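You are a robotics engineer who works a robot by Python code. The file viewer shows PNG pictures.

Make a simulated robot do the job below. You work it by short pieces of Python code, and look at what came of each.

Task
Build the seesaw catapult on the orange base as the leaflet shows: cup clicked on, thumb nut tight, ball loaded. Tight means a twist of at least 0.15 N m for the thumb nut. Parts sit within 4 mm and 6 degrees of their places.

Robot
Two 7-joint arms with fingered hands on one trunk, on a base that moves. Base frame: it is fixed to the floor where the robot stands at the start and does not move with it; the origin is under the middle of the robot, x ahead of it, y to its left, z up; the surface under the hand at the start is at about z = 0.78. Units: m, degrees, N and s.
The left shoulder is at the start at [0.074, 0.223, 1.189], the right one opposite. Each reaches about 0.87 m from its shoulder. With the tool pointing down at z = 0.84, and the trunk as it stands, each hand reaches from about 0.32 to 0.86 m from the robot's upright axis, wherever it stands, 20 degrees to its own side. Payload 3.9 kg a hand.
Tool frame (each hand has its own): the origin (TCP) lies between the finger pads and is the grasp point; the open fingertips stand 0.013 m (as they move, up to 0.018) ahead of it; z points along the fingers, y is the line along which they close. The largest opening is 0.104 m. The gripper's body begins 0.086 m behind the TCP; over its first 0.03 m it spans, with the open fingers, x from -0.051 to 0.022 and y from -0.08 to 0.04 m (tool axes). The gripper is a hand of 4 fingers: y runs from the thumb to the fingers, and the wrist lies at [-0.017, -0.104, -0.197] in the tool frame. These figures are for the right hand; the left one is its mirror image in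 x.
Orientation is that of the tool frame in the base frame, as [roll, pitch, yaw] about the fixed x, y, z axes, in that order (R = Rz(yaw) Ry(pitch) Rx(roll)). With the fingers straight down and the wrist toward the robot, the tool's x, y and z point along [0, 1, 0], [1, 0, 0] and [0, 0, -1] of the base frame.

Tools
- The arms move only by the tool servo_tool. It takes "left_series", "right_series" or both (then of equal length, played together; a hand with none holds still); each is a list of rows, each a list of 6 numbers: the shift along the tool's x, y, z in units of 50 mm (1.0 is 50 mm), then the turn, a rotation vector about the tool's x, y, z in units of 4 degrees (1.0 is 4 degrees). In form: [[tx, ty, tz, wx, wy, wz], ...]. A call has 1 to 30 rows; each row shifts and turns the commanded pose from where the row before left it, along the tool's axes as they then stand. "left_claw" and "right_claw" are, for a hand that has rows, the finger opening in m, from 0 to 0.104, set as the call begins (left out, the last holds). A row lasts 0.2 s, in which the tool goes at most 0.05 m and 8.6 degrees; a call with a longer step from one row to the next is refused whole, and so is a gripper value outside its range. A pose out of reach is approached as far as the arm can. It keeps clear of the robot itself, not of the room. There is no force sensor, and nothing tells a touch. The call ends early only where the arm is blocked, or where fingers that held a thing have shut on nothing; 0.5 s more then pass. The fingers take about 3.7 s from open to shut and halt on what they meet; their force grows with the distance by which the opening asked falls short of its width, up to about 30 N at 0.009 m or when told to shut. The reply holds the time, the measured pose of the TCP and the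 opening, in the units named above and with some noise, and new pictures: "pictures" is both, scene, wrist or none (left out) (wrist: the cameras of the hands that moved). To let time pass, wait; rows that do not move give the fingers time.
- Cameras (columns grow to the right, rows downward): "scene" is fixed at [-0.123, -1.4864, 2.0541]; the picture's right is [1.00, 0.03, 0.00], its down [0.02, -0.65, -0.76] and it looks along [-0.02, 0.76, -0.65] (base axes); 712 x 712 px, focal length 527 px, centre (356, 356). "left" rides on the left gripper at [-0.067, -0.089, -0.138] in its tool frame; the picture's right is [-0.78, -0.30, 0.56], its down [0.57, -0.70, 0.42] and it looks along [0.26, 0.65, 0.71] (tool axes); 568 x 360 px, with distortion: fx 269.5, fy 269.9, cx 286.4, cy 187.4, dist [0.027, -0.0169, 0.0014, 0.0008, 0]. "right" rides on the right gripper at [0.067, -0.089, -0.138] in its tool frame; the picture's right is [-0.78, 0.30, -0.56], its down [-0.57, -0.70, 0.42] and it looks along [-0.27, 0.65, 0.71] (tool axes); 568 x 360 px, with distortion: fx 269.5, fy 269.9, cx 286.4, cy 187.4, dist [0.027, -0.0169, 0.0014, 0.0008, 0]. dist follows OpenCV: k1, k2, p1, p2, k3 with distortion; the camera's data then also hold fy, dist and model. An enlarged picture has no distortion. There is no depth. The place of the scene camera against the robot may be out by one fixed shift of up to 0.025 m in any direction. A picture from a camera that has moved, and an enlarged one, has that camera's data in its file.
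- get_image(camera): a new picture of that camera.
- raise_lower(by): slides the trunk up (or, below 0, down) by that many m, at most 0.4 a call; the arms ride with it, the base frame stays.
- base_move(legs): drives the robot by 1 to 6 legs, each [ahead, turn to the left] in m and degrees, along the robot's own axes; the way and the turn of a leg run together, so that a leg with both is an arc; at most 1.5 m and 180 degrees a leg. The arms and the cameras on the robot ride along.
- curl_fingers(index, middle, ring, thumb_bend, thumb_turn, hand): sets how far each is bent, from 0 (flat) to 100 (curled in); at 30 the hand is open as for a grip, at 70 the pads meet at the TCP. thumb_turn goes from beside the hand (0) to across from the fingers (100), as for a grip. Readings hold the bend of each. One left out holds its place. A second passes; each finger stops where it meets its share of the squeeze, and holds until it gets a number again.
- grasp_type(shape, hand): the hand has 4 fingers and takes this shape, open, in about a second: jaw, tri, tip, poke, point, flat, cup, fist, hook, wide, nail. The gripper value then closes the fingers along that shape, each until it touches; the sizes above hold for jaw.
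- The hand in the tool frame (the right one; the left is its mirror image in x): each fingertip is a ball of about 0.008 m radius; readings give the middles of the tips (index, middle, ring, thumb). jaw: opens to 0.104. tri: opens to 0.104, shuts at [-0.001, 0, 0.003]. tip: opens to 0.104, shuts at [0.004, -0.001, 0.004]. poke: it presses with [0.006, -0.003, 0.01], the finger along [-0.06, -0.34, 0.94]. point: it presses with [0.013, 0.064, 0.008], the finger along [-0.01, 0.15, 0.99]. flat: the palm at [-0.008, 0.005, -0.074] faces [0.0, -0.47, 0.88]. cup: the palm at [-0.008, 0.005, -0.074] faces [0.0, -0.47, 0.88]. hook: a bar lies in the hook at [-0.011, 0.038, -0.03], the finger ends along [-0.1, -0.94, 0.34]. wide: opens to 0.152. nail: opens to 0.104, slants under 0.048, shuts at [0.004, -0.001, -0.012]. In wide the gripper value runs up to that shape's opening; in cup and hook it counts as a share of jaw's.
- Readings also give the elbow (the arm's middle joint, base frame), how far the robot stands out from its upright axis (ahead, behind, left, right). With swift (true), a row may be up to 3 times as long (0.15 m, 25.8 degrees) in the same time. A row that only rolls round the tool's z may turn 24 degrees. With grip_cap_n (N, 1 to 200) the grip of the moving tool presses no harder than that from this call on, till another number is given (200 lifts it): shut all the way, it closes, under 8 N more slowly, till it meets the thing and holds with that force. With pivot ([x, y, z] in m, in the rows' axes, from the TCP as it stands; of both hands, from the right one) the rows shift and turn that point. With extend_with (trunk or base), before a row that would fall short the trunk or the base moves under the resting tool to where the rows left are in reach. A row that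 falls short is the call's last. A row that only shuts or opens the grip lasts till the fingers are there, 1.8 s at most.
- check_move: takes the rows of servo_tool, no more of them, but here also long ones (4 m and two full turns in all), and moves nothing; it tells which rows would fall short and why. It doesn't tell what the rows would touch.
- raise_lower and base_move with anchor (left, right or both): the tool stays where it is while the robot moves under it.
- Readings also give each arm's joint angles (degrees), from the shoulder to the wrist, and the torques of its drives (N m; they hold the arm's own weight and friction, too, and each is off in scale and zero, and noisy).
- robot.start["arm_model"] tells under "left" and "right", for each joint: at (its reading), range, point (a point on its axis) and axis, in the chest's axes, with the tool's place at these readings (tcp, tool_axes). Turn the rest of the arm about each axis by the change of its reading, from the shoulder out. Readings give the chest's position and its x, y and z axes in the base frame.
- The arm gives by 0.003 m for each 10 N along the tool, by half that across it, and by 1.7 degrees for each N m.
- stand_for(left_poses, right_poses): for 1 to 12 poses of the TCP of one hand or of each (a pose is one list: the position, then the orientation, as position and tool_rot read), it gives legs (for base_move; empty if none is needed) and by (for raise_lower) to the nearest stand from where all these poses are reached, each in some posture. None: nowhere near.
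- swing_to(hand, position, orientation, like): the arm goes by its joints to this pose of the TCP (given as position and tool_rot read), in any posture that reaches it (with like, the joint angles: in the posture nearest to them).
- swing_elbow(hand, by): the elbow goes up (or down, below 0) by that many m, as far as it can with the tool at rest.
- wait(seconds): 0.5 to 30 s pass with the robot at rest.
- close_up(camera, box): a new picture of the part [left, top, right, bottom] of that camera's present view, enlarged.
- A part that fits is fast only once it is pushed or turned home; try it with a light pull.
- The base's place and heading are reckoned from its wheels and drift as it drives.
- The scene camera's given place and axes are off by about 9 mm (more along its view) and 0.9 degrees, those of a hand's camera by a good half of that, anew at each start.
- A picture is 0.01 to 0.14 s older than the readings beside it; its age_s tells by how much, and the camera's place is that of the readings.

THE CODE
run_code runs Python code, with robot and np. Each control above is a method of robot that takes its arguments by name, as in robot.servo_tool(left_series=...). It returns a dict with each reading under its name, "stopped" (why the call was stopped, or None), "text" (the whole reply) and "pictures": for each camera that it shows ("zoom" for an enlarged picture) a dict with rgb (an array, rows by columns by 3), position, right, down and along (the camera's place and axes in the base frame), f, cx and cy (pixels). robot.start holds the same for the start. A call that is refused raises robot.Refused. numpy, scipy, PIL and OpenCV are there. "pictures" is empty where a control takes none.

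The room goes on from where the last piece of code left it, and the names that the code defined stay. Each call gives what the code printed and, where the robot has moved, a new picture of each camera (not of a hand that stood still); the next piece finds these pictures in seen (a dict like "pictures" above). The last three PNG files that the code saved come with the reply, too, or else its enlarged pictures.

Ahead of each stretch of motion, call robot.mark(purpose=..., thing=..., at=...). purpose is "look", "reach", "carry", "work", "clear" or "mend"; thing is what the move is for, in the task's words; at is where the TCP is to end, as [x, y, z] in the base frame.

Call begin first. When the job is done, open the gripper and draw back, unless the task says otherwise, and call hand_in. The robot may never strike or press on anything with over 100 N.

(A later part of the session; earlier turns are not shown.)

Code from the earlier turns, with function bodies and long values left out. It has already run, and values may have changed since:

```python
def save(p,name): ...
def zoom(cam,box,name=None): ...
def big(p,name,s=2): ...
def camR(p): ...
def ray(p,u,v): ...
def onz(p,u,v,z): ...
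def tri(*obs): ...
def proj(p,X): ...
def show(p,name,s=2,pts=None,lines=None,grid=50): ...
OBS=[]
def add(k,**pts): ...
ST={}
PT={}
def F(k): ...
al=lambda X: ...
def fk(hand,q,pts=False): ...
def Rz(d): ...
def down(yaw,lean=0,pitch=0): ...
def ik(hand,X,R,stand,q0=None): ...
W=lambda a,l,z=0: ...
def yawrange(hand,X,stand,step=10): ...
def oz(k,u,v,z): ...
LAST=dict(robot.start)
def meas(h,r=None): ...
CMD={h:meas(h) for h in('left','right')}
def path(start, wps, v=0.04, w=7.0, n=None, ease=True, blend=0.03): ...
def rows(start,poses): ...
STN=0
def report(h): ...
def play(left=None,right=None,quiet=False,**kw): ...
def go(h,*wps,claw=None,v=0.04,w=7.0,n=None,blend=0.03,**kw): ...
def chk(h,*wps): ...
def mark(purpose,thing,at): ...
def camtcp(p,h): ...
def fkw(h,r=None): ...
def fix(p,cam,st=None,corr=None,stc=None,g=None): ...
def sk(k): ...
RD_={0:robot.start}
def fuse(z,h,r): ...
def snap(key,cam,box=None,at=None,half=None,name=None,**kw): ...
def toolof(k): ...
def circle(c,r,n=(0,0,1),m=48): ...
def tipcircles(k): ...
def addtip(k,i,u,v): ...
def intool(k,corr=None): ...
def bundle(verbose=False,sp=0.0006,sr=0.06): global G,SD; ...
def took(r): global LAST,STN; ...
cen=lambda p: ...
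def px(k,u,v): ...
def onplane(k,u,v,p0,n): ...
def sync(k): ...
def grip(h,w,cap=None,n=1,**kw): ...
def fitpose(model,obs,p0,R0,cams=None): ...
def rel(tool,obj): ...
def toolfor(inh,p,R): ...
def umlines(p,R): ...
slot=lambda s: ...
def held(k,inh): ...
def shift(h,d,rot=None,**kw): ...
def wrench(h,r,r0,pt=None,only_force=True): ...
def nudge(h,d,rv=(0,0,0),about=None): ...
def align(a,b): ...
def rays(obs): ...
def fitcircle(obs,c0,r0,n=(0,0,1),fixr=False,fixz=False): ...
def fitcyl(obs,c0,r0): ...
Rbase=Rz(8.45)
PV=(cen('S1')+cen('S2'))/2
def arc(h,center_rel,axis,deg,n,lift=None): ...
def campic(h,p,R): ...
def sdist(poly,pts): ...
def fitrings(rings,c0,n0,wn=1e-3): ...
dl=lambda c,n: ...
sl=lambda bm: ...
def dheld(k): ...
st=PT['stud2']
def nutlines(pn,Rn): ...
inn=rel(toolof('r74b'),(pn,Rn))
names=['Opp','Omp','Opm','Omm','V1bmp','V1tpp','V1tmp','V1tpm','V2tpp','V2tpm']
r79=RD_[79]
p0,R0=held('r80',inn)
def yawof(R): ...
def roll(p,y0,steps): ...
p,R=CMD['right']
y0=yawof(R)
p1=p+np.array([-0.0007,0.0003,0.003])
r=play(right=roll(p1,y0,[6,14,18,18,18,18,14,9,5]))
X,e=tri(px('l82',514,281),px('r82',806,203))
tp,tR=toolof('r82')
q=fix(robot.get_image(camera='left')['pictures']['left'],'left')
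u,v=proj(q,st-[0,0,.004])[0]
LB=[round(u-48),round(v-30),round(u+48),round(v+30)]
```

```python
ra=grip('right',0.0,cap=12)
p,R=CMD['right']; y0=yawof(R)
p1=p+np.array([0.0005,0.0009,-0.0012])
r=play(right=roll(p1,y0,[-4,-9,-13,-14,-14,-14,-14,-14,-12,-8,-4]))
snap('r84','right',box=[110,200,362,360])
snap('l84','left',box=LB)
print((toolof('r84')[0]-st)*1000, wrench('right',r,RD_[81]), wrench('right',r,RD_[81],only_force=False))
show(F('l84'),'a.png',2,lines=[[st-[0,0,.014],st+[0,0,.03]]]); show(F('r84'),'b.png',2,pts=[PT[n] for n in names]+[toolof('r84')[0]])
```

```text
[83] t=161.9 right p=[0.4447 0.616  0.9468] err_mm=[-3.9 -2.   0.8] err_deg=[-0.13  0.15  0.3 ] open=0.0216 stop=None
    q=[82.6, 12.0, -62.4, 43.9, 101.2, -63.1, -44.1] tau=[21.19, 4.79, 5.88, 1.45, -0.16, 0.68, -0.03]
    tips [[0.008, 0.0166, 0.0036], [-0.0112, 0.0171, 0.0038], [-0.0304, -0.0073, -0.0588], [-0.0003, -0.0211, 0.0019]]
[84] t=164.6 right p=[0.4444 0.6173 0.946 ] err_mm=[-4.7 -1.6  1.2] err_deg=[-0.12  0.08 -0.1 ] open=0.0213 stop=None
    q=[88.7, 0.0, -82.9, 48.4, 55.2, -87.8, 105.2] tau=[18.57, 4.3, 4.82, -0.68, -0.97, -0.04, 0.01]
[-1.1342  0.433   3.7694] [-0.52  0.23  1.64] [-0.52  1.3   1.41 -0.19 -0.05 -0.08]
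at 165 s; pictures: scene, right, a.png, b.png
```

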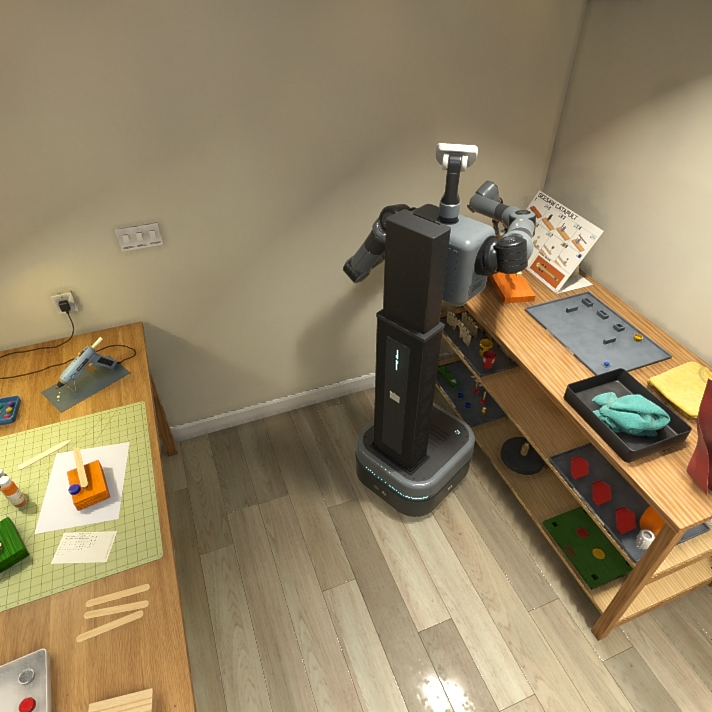

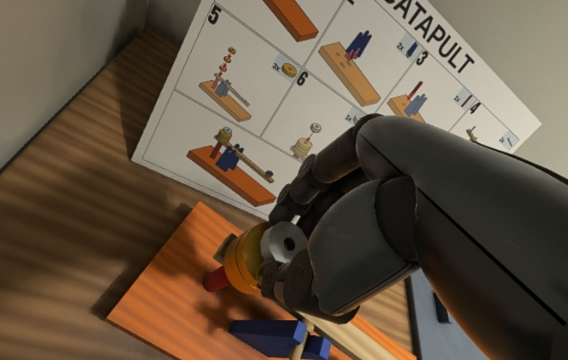

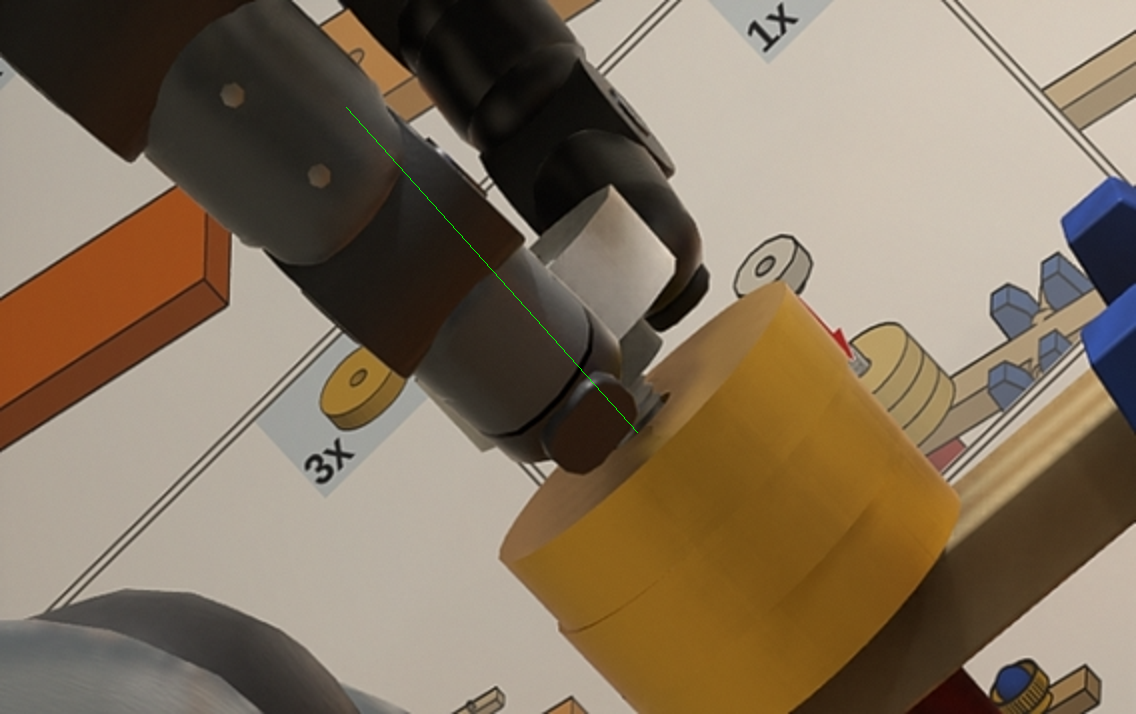

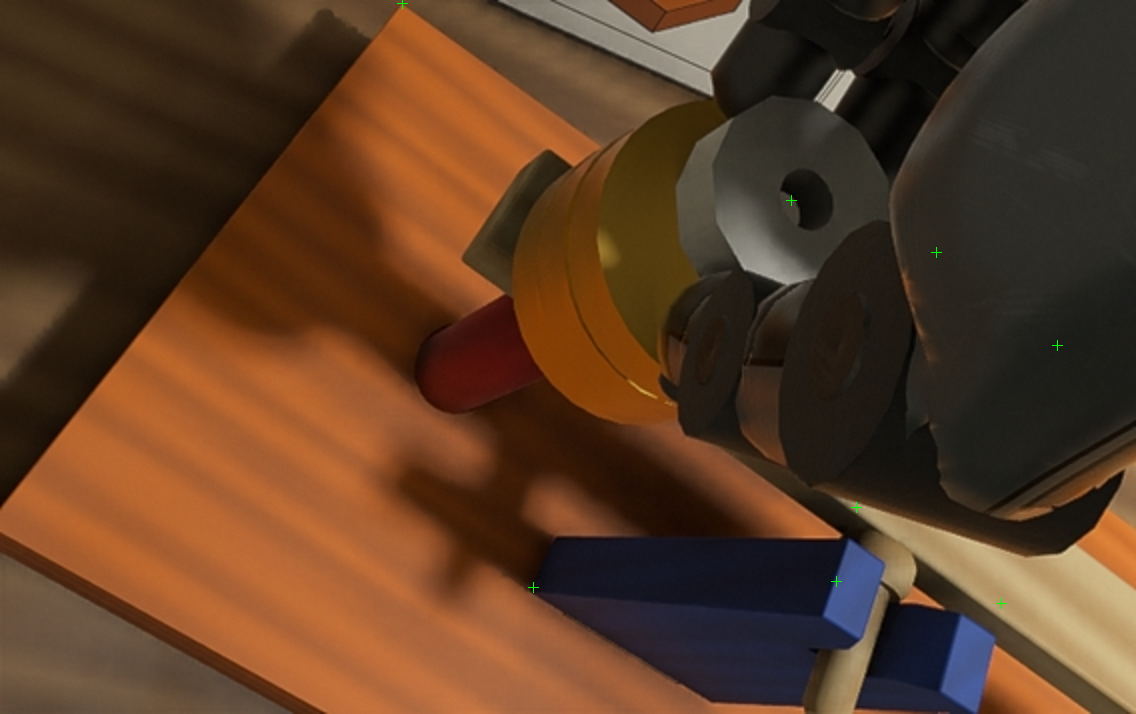

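```python
snap('l84w','left',at=PT['V1bmp']+[0,0.0,0.045],half=110,name='a.png',pts=[PT[n] for n in names])
snap('r84w','right',box=[200,250,374,360],name='b.png',pts=[PT[n] for n in names])
add('r84',Omp=(402,8)); bundle()
X,e=tri(px('l84',1083,332),px('r84',822,613)); print('V1tmp',(X-PT['V1tmp'])*1000,e)
print(oz(*px('r84',822,613),0.9087)-PT['V1tmp'],oz(*px('r84',847,538),0.9087)-PT['V1tpp'],oz(*px('r84',995,635),0.9087)-PT['V1tpm'])
```

```text
left mm [-5.5  0.6  0.2] deg [-0.49  0.27  0.43] sd [0.4 0.4 0.5] [0.06 0.06 0.05]
right mm [3.6 0.2 6.6] deg [ 0.31 -0.37  0.8 ] sd [0.3 0.3 0.5] [0.05 0.04 0.04]
scene mm [-4.9 11.   1.7] deg [-0.12  0.04  0.52] sd [2.5 2.3 1.6] [0.05 0.06 0.05]
G [-2.6157  0.4547] -0.36755258740214686 cost 1143.1 636
l1a rms 1.9 max 4.4 peg
r17b rms 2.0 max 3.9 H1bmm
r28 rms 2.9 max 4.8 H3bmm
r84 rms 18.9 max 18.9 Omp
s2 rms 1.4 max 4.2 Asp
('right', 74) [-0.29  0.33 -0.16] [ 0.03 -0.01 -0.02]
('right', 82) [ 0.05  0.15 -0.  ] [-0.01  0.   -0.  ]
('right', 84) [-46.22  82.84 -89.11] [-0.36 -0.24 -0.03]
V1tmp [-135.5044  -21.2448   22.6014] [15.9, 15.9]
Traceback (most recent call last):
  File "code101", line 5, in <module>
    print(oz(*px('r84',822,613),0.9087)-PT['V1tmp'],oz(*px('r84',847,538),0.9087)-PT['V1tpp'],oz(*px('r84',995,635),0.9087)-PT['V1tpm'])
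          ~~^^^^^^^^^^^^^^^^^^^^^^^^^^^
  File "code13", line 3, in oz
    s=META[k][2]; return onz(F(k),(u+.5)/s-.5,(v+.5)/s-.5,z)
      ~~~~^^^
TypeError: unhashable type: 'dict'
at 165 s; pictures: a.png, b.png
```

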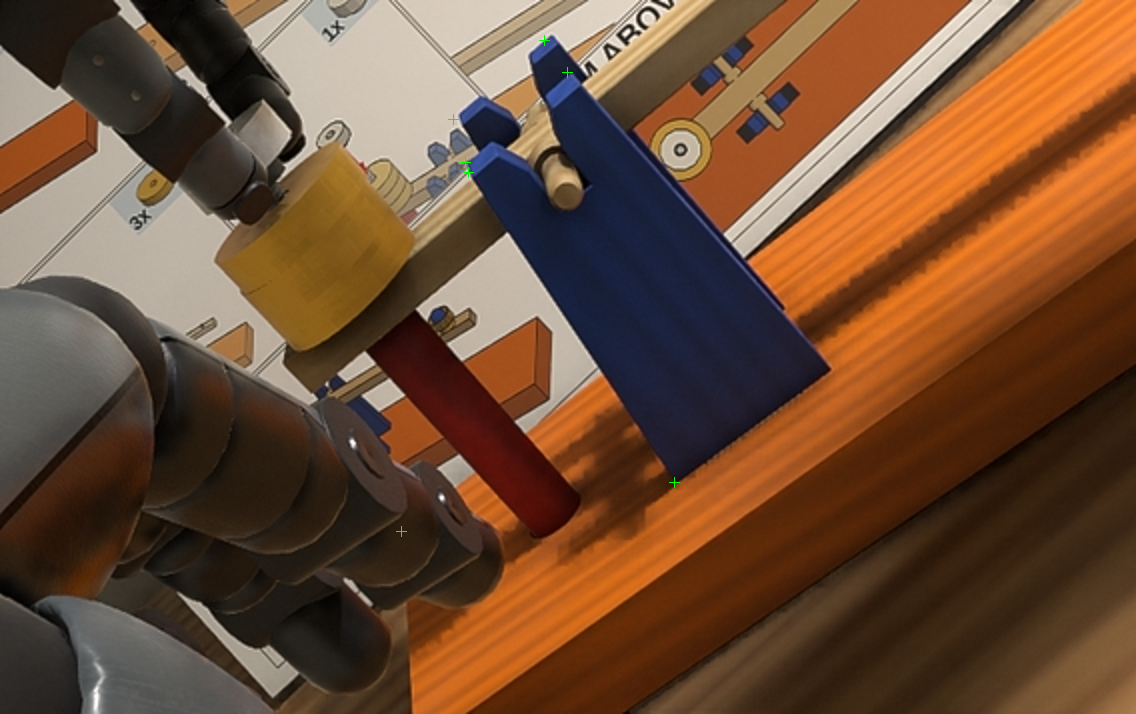

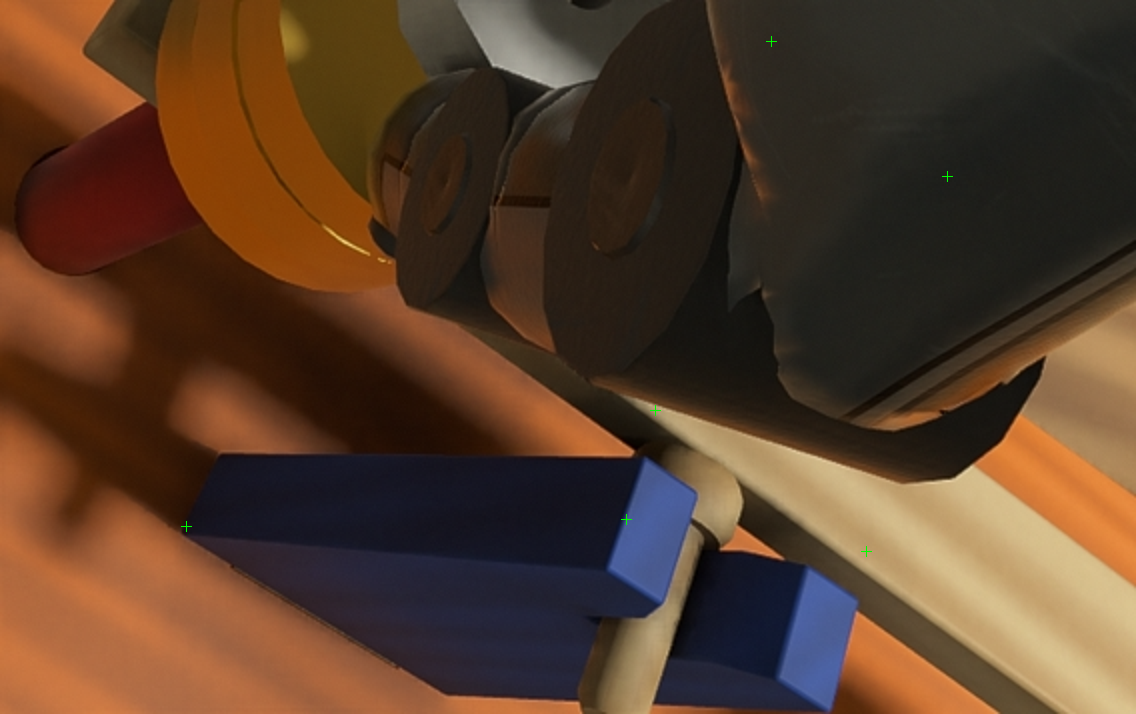

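```python
OBS[:]=[o for o in OBS if o[1]!='r84']; ST[('right',84)]=np.zeros(6)
add('r84',Opp=(402,8)); bundle(); bundle()
X,e=tri(px('l84',1083,332),px('r84',822,613)); print('V1tmp',Rbase.T@(X-PT['V1tmp'])*1000,e)
for n,uv in dict(V1tmp=(822,613),V1tpp=(847,538),V1tpm=(995,635)).items(): print(n,Rbase.T@(oz('r84',*uv,0.9087)-PT[n])*1000, Rbase.T@(PT[n]-PV)*1000)
print('V1bmp',Rbase.T@(oz('r84w',184,535,0.809)-PT['V1bmp'])*1000,Rbase.T@(PT['V1bmp']-PV)*1000)
print([ (n,Rbase.T@(PT[n]-PV)*1000) for n in ('V2tpp','V2tpm','Opp','Omp','Opm','Omm')])
X,e=tri(px('l84',514,281),px('r84',806,199)); print(X,e,Rbase.T@(X-st)*1000,Rbase.T@(X-PV)*1000)
print(Rbase.T@(toolof('r84')[0]-PV)*1000)
```

```text
left mm [-5.4  0.7  0.1] deg [-0.51  0.25  0.4 ] sd [0.4 0.4 0.5] [0.06 0.06 0.05]
right mm [3.6 0.  6.5] deg [ 0.35 -0.36  0.79] sd [0.3 0.3 0.5] [0.05 0.04 0.04]
scene mm [-4.1 11.5  1.1] deg [-0.12  0.02  0.48] sd [2.5 2.3 1.6] [0.05 0.06 0.05]
G [-2.6057  0.4405] -0.3700873451472195 cost 201.6 636
l1a rms 1.9 max 4.4 peg
r17b rms 2.0 max 3.9 H1bmm
r28 rms 2.9 max 4.8 H3bmm
s2 rms 1.4 max 4.2 Asp
('right', 74) [-0.24  0.34 -0.11] [ 0.03 -0.01 -0.02]
('right', 82) [ 0.08  0.21 -0.  ] [-0.01  0.   -0.  ]
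('right', 84) [ 0.06 -0.62  0.04] [0.03 0.   0.01]
left mm [-5.4  0.7  0.1] deg [-0.51  0.25  0.4 ] sd [0.4 0.4 0.5] [0.06 0.06 0.05]
right mm [3.6 0.  6.5] deg [ 0.35 -0.36  0.79] sd [0.3 0.3 0.5] [0.05 0.04 0.04]
scene mm [-4.1 11.5  1.1] deg [-0.12  0.02  0.48] sd [2.5 2.3 1.6] [0.05 0.06 0.05]
G [-2.6057  0.4405] -0.3700873451472195 cost 201.6 636
l1a rms 1.9 max 4.4 peg
r17b rms 2.0 max 3.9 H1bmm
r28 rms 2.9 max 4.8 H3bmm
s2 rms 1.4 max 4.2 Asp
('right', 74) [-0.24  0.34 -0.11] [ 0.03 -0.01 -0.02]
('right', 82) [ 0.08  0.21 -0.  ] [-0.01  0.   -0.  ]
('right', 84) [ 0.06 -0.62  0.04] [0.03 0.   0.01]
V1tmp [-4.0514 -0.1903  1.3513] [1.7, 1.7]
V1tmp [-4.0524  0.5751 -0.6844] [-30.6442  15.7592  16.6844]
V1tpp [-4.0834 -0.0312 -0.3535] [-19.0681  16.1244  16.3535]
V1tpm [-3.9532 -0.2836 -0.5992] [-19.0557 -15.4496  16.5992]
V1bmp [-0.05   -0.2857 -1.351 ] [-30.3349  24.8561 -82.349 ]
[('V2tpp', array([29.398 , 16.1832, 16.3756])), ('V2tpm', array([ 28.9567, -15.3401,  16.4268])), ('Opp', array([ 64.196 , 119.8586, -83.5764])), ('Omp', array([-65.3383, 119.8899, -83.4109])), ('Opm', array([  64.0862, -239.7105,  -83.559 ])), ('Omm', array([ -65.9495, -239.1179,  -83.498 ]))]
[0.4464 0.6165 0.9484] [0.5, 0.5] [ 0.0297 -0.5735  6.0735] [-2.8402 61.5858 55.678 ]
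[-3.3887 63.1285 53.6689]
at 165 s; pictures: none, as the robot has not moved
```

```python
BACK=[6,14,18,18,18,18,14,9,5]; FWD=[-4,-9,-13,-14,-14,-14,-14,-14,-12,-8,-4]
def back(d=(0,0,0)):
    play(right=[CMD['right']],right_claw=0.040,quiet=True)
    p,R=CMD['right']; return play(right=roll(p+np.array(d)/1000,yawof(R),BACK))
def fwd(d=(0,0,0),cap=12,steps=FWD):
    play(right=[CMD['right']],right_claw=0.0,grip_cap_n=cap,quiet=True)
    p,R=CMD['right']; return play(right=roll(p+np.array(d)/1000,yawof(R),steps))
def look2():
    a,b='l%d'%STN,'r%d'%STN
    snap(b,'right',box=[110,200,362,360]); snap(a,'left',box=LB)
    print('tool-st',(toolof(b)[0]-st)*1000)
    show(F(a),'a.png',2); show(F(b),'b.png',2,pts=[PT[n] for n in names]+[toolof(b)[0]])
names=['Opp','Omp','Opm','Omm','V1bmp','V1tpp','V1tmp','V1tpm','V2tpp','V2tpm']
back(); look2()
```

```text
[86] t=168.3 right p=[0.4466 0.6158 0.9459] err_mm=[-2.5 -3.1  1.1] err_deg=[0.01 0.28 0.3 ] open=0.0394 stop=None
    q=[83.4, 12.2, -64.1, 43.4, 103.5, -62.4, -44.7] tau=[21.67, 4.1, 5.16, 1.51, -0.22, 0.65, 0.01]
tool-st [ 0.0376 -0.5952  3.2104]
at 168 s; pictures: scene, right, a.png, b.png
```

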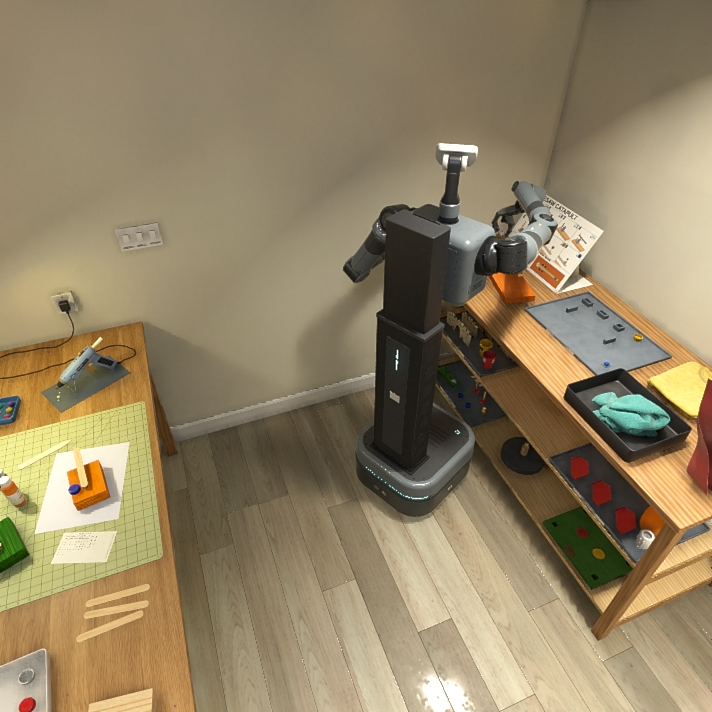

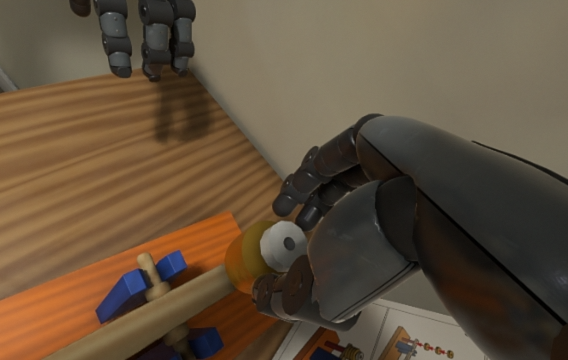

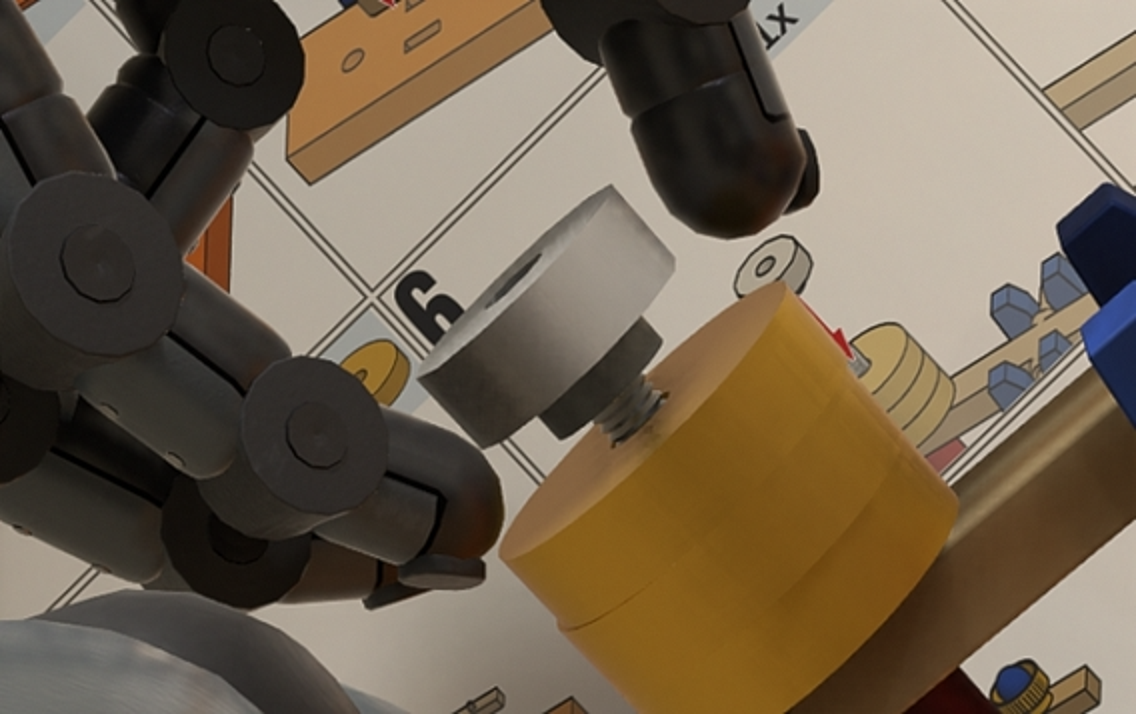

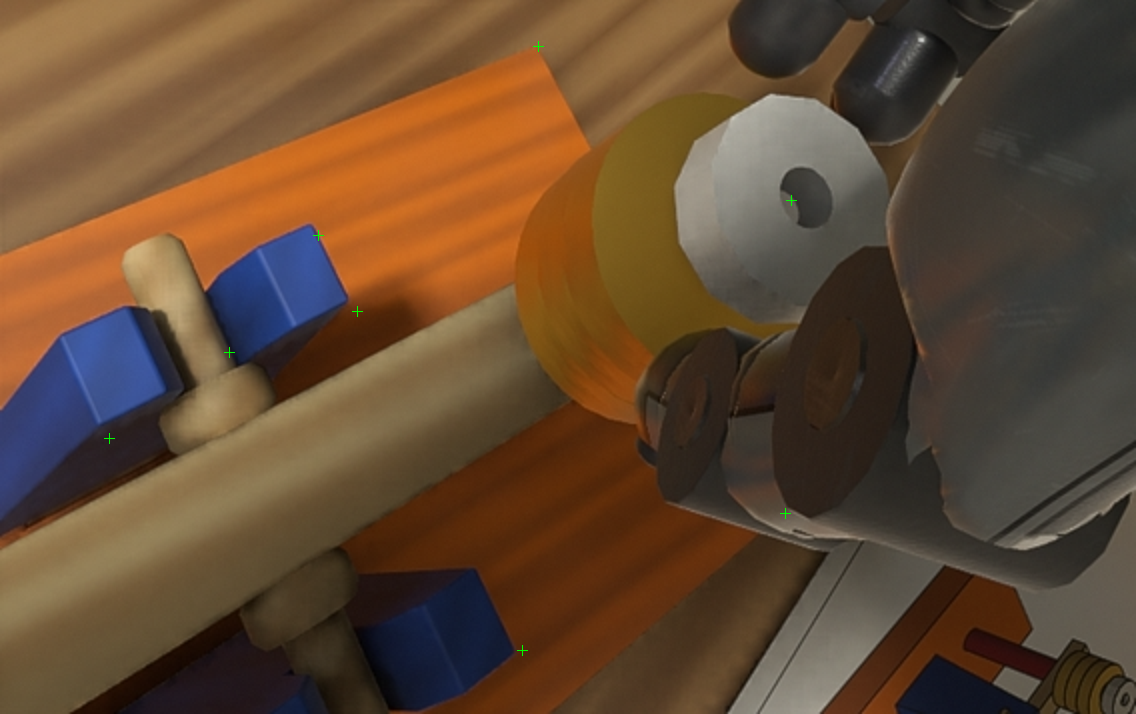

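```python
fwd((0.3,0,0.3)); back(); look2()
```

```text
[88] t=173.7 right p=[0.447  0.6162 0.9474] err_mm=[-2.4 -2.7  2.3] err_deg=[0.39 0.08 0.2 ] open=0.0177 stop=None
    q=[90.0, 1.6, -85.8, 50.7, 58.0, -86.6, 107.0] tau=[17.85, 4.76, 5.47, -1.04, -1.0, -0.3, -0.03]
[90] t=177.4 right p=[0.447  0.6161 0.9448] err_mm=[-2.4 -2.8 -0.3] err_deg=[0.3  0.27 0.2 ] open=0.0396 stop=None
    q=[83.7, 12.7, -65.4, 43.8, 104.7, -61.6, -44.7] tau=[21.35, 4.08, 5.71, 0.79, -0.23, 0.6, 0.0]
tool-st [ 0.2967 -1.0222  2.5899]
at 177 s; pictures: scene, a.png, b.png
```

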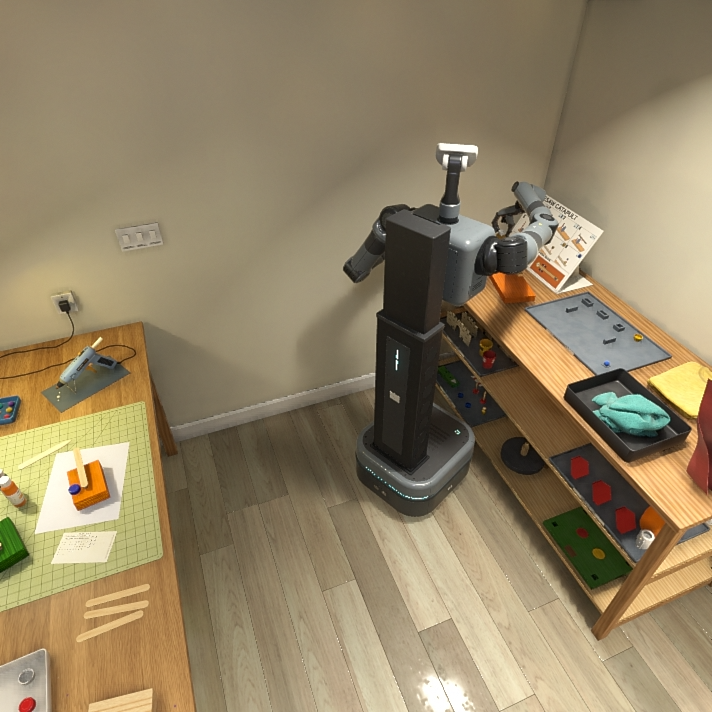

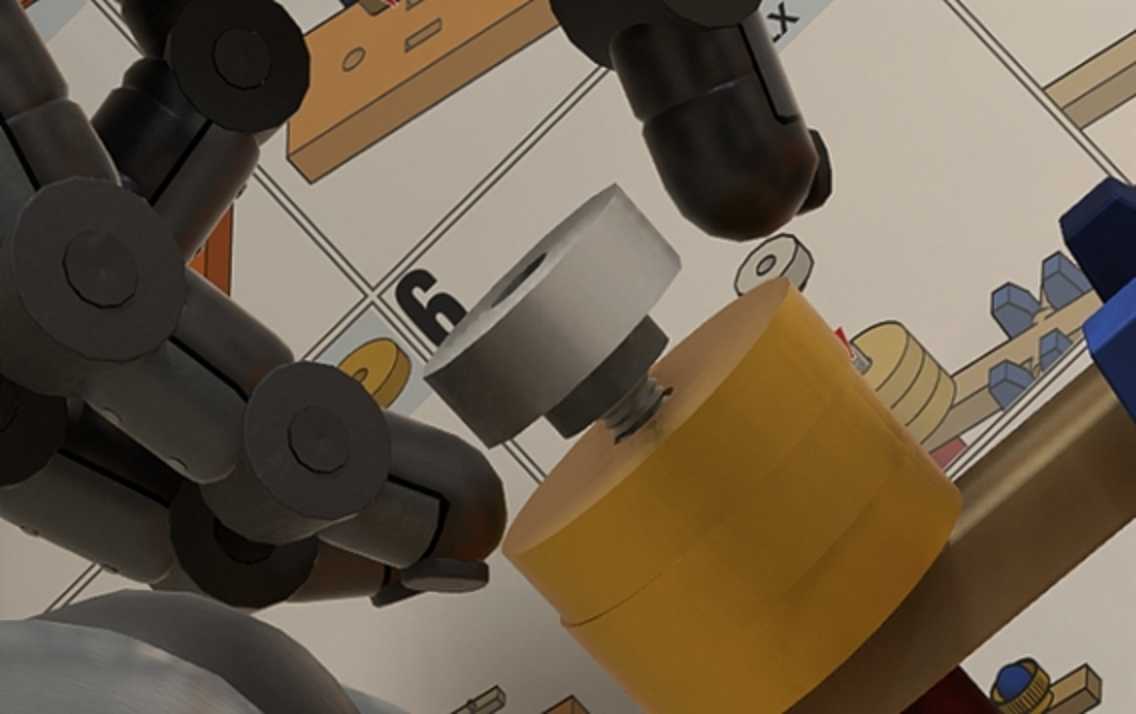

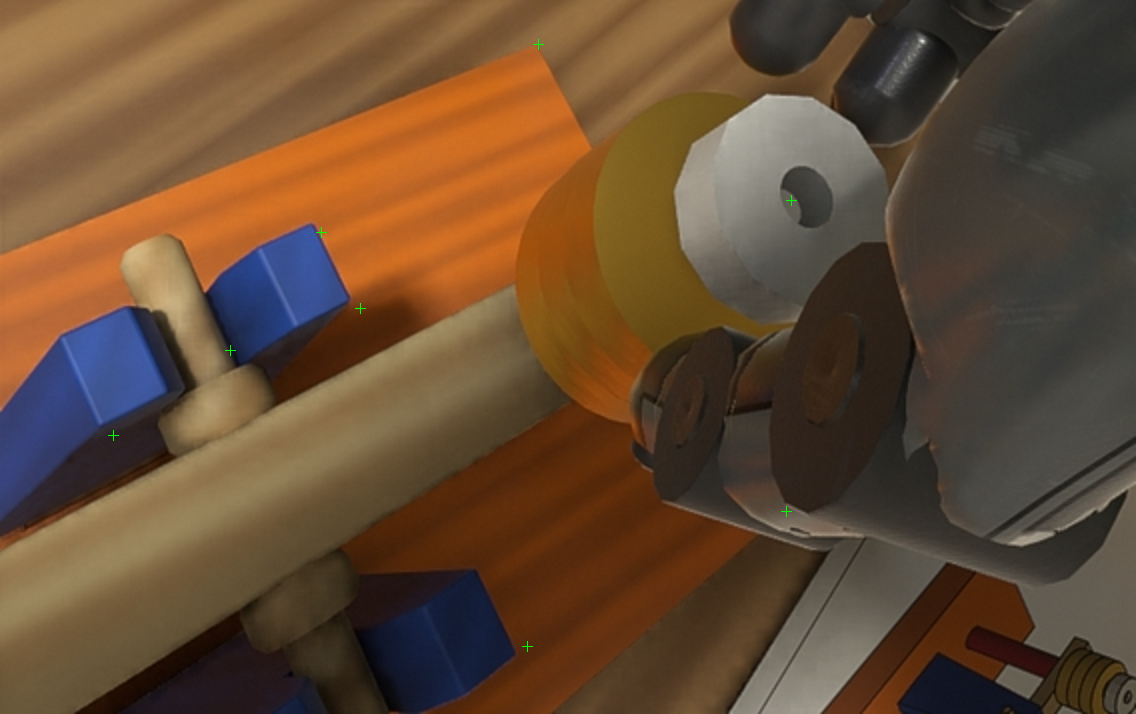

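```python
def cyc(dz=-0.33):
    r=fwd((0,0,dz)); k='r%d'%STN; snap(k,'right',box=[110,200,362,360]); print('   tips',r['right_fingertips'])
    return k
k=cyc(0.0); back((0,0.3,1.3))
k=cyc(); back()
k=cyc(); back()
look2(); show(F(k),'c.png',2,pts=[PT[n] for n in names])
```

```text
[92] t=182.4 right p=[0.4466 0.6165 0.9442] err_mm=[-2.8 -2.4 -0.9] err_deg=[-0.04  0.2   0.3 ] open=0.0201 stop=None
    q=[91.7, 1.6, -88.8, 50.4, 61.7, -85.3, 107.2] tau=[20.18, 5.21, 5.56, -2.55, -1.32, -0.08, -0.01]
   tips [[0.0077, 0.0174, 0.0047], [-0.0111, 0.0185, 0.0033], [-0.0292, -0.0051, -0.0638], [-0.0003, -0.0207, 0.0032]]
[94] t=186.3 right p=[0.4466 0.6184 0.9463] err_mm=[-2.8 -0.8 -0.1] err_deg=[-0.05  0.36  0.1 ] open=0.0383 stop=None
    q=[84.5, 12.0, -66.3, 42.3, 105.8, -61.7, -45.2] tau=[21.1, 5.18, 5.5, 1.06, -0.23, 0.67, -0.01]
[96] t=191.3 right p=[0.4475 0.6162 0.9462] err_mm=[-1.9 -3.   0.1] err_deg=[-0.08 -0.12  0.5 ] open=0.0205 stop=None
    q=[93.8, 1.9, -92.0, 50.9, 65.4, -83.8, 108.0] tau=[17.14, 5.27, 4.87, -1.68, -0.74, -0.17, -0.04]
   tips [[0.0075, 0.0175, 0.0042], [-0.0114, 0.0167, 0.0036], [-0.0301, -0.0042, -0.0655], [0.0005, -0.0224, 0.0027]]
[98] t=195.2 right p=[0.4458 0.6166 0.9467] err_mm=[-3.6 -2.6  0.6] err_deg=[0.01 0.14 0.1 ] open=0.0407 stop=None
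    q=[85.5, 12.5, -68.2, 42.5, 108.1, -61.1, -45.3] tau=[21.6, 5.06, 5.37, 0.73, -0.22, 0.71, 0.01]
[100] t=199.4 right p=[0.4465 0.6169 0.9469] err_mm=[-2.9 -2.3  1.1] err_deg=[-0.22  0.06  0.3 ] open=0.0208 stop=None
    q=[96.4, 1.9, -96.3, 51.3, 70.4, -81.9, 109.1] tau=[18.66, 5.41, 4.87, -3.58, -0.99, -0.08, 0.01]
   tips [[0.0078, 0.0176, 0.0038], [-0.0107, 0.0161, 0.0031], [-0.0306, -0.0048, -0.0637], [-0.0011, -0.0219, 0.0026]]
[102] t=203.2 right p=[0.4477 0.6174 0.9462] err_mm=[-1.7 -1.8  0.4] err_deg=[ 0.21 -0.08  0.4 ] open=0.0395 stop=None
    q=[85.7, 12.9, -69.7, 43.0, 109.4, -60.2, -45.8] tau=[21.34, 4.4, 6.14, 0.43, -0.21, 0.52, -0.07]
tool-st [0.9122 0.1538 3.3177]
at 203 s; pictures: scene, a.png, b.png, c.png
```

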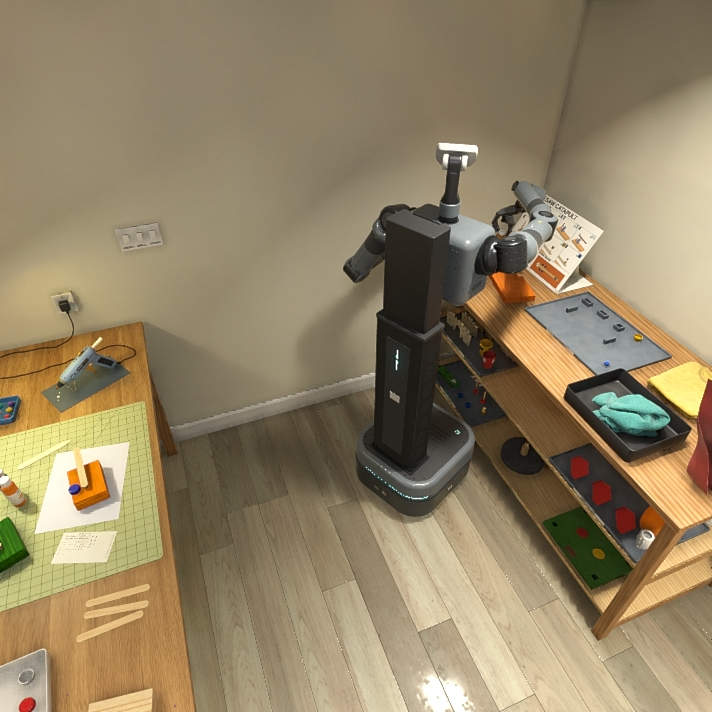

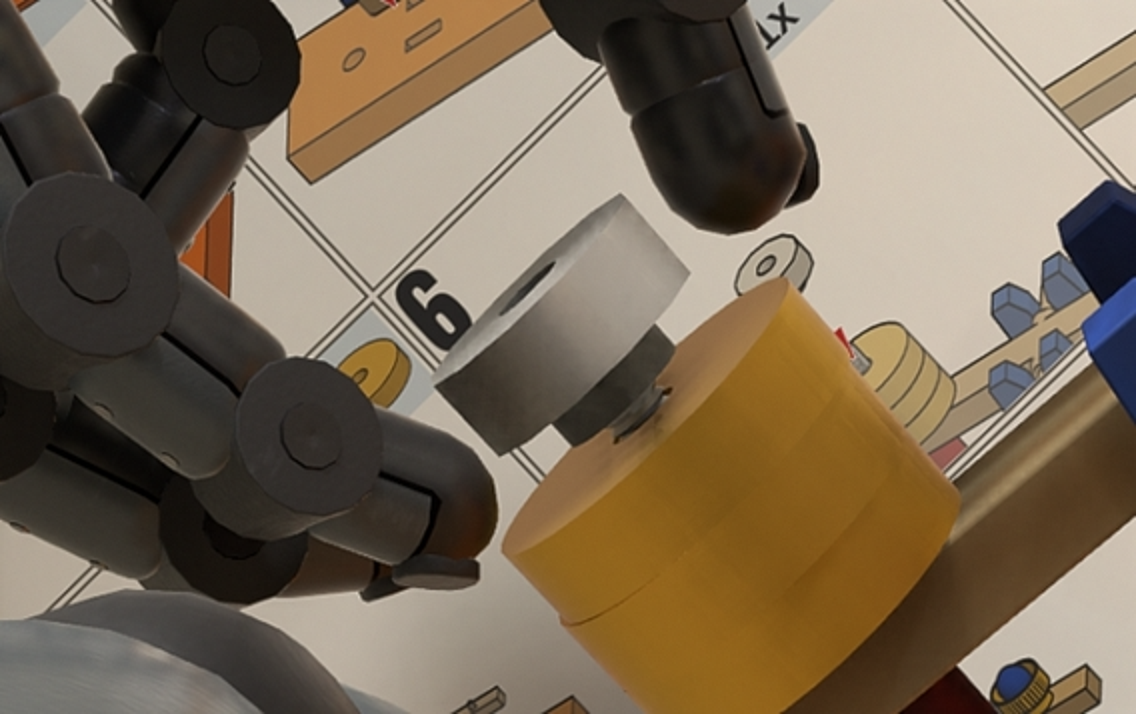

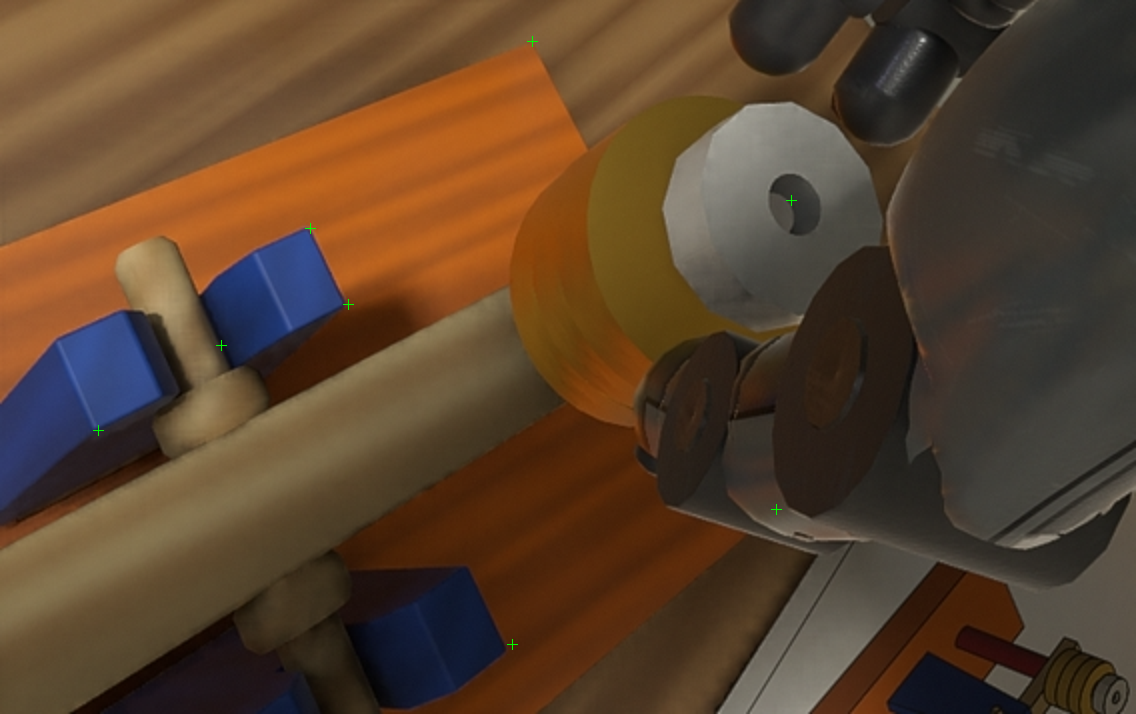

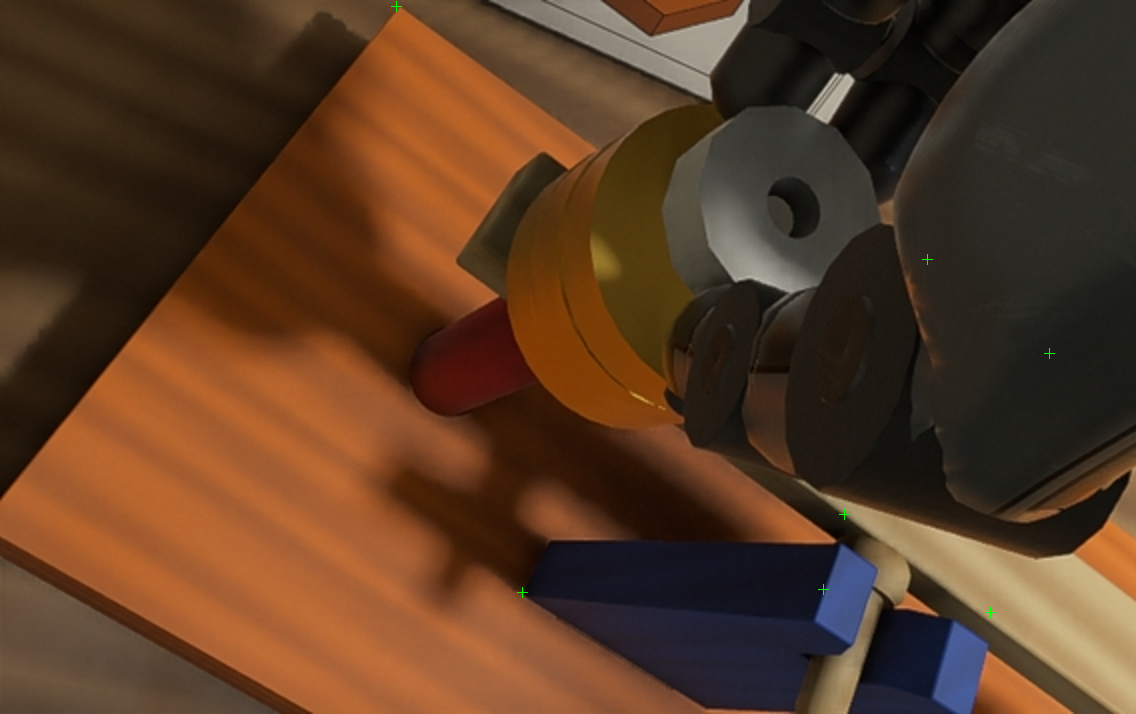

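```python
for i in range(3):
    k=cyc(-0.45); print('   elbow',LAST['right_elbow']); back()
look2(); show(F(k),'c.png',2,pts=[PT[n] for n in names])
```

```text
[104] t=207.7 right p=[0.4477 0.6173 0.9459] err_mm=[-1.7 -1.9  0.6] err_deg=[0.2  0.04 0.4 ] open=0.0202 stop=None
    q=[97.8, 2.1, -99.0, 52.0, 73.1, -80.3, 110.2] tau=[18.62, 5.68, 4.56, -3.98, -1.05, 0.01, -0.02]
   tips [[0.0081, 0.0179, 0.0038], [-0.0107, 0.0176, 0.0028], [-0.0303, -0.0038, -0.0649], [-0.0006, -0.0211, 0.004]]
   elbow [0.4094, 0.2357, 1.2139]
[106] t=211.5 right p=[0.4473 0.6173 0.9464] err_mm=[-2.1 -1.9  1.1] err_deg=[0.22 0.2  0.4 ] open=0.0399 stop=None
    q=[86.1, 12.9, -70.5, 42.4, 110.8, -60.1, -46.3] tau=[21.38, 4.27, 5.84, 0.02, -0.06, 0.52, -0.07]
[108] t=216.5 right p=[0.447  0.6161 0.9458] err_mm=[-2.4 -3.1  0.9] err_deg=[-0.08 -0.12  0.2 ] open=0.0239 stop=None
    q=[100.7, 1.5, -103.6, 51.9, 78.7, -78.2, 110.6] tau=[19.79, 6.63, 4.39, -4.71, -1.11, -0.15, 0.0]
   tips [[0.0083, 0.0194, 0.0031], [-0.0115, 0.0185, 0.0026], [-0.0303, -0.0046, -0.0634], [0.0004, -0.0201, 0.0037]]
   elbow [0.4019, 0.2388, 1.2192]
[110] t=220.3 right p=[0.4464 0.6167 0.9466] err_mm=[-3.  -2.5  1.7] err_deg=[0.08 0.21 0.1 ] open=0.0407 stop=None
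    q=[86.7, 12.8, -72.1, 42.2, 112.3, -59.4, -46.3] tau=[21.26, 4.66, 5.26, -0.08, -0.24, 0.68, 0.02]
[112] t=224.7 right p=[0.4463 0.6161 0.945 ] err_mm=[-3.1 -3.1  0.6] err_deg=[ 0.22 -0.06  0.2 ] open=0.0235 stop=None
    q=[102.5, 1.4, -106.6, 52.6, 81.9, -76.2, 111.5] tau=[20.14, 6.66, 4.36, -5.56, -1.41, -0.1, 0.02]
   tips [[0.008, 0.0197, 0.004], [-0.0109, 0.018, 0.003], [-0.0301, -0.0053, -0.0654], [0.0003, -0.0199, 0.003]]
   elbow [0.401, 0.2396, 1.2296]
[114] t=228.5 right p=[0.4453 0.6176 0.9453] err_mm=[-4.1 -1.6  0.9] err_deg=[ 0.13 -0.15  0.2 ] open=0.0391 stop=None
    q=[86.9, 13.2, -72.7, 43.0, 112.6, -59.0, -45.9] tau=[21.51, 5.38, 5.48, -0.51, -0.22, 0.68, 0.01]
tool-st [-0.7865  0.0971  3.483 ]
at 229 s; pictures: scene, a.png, b.png, c.png
```

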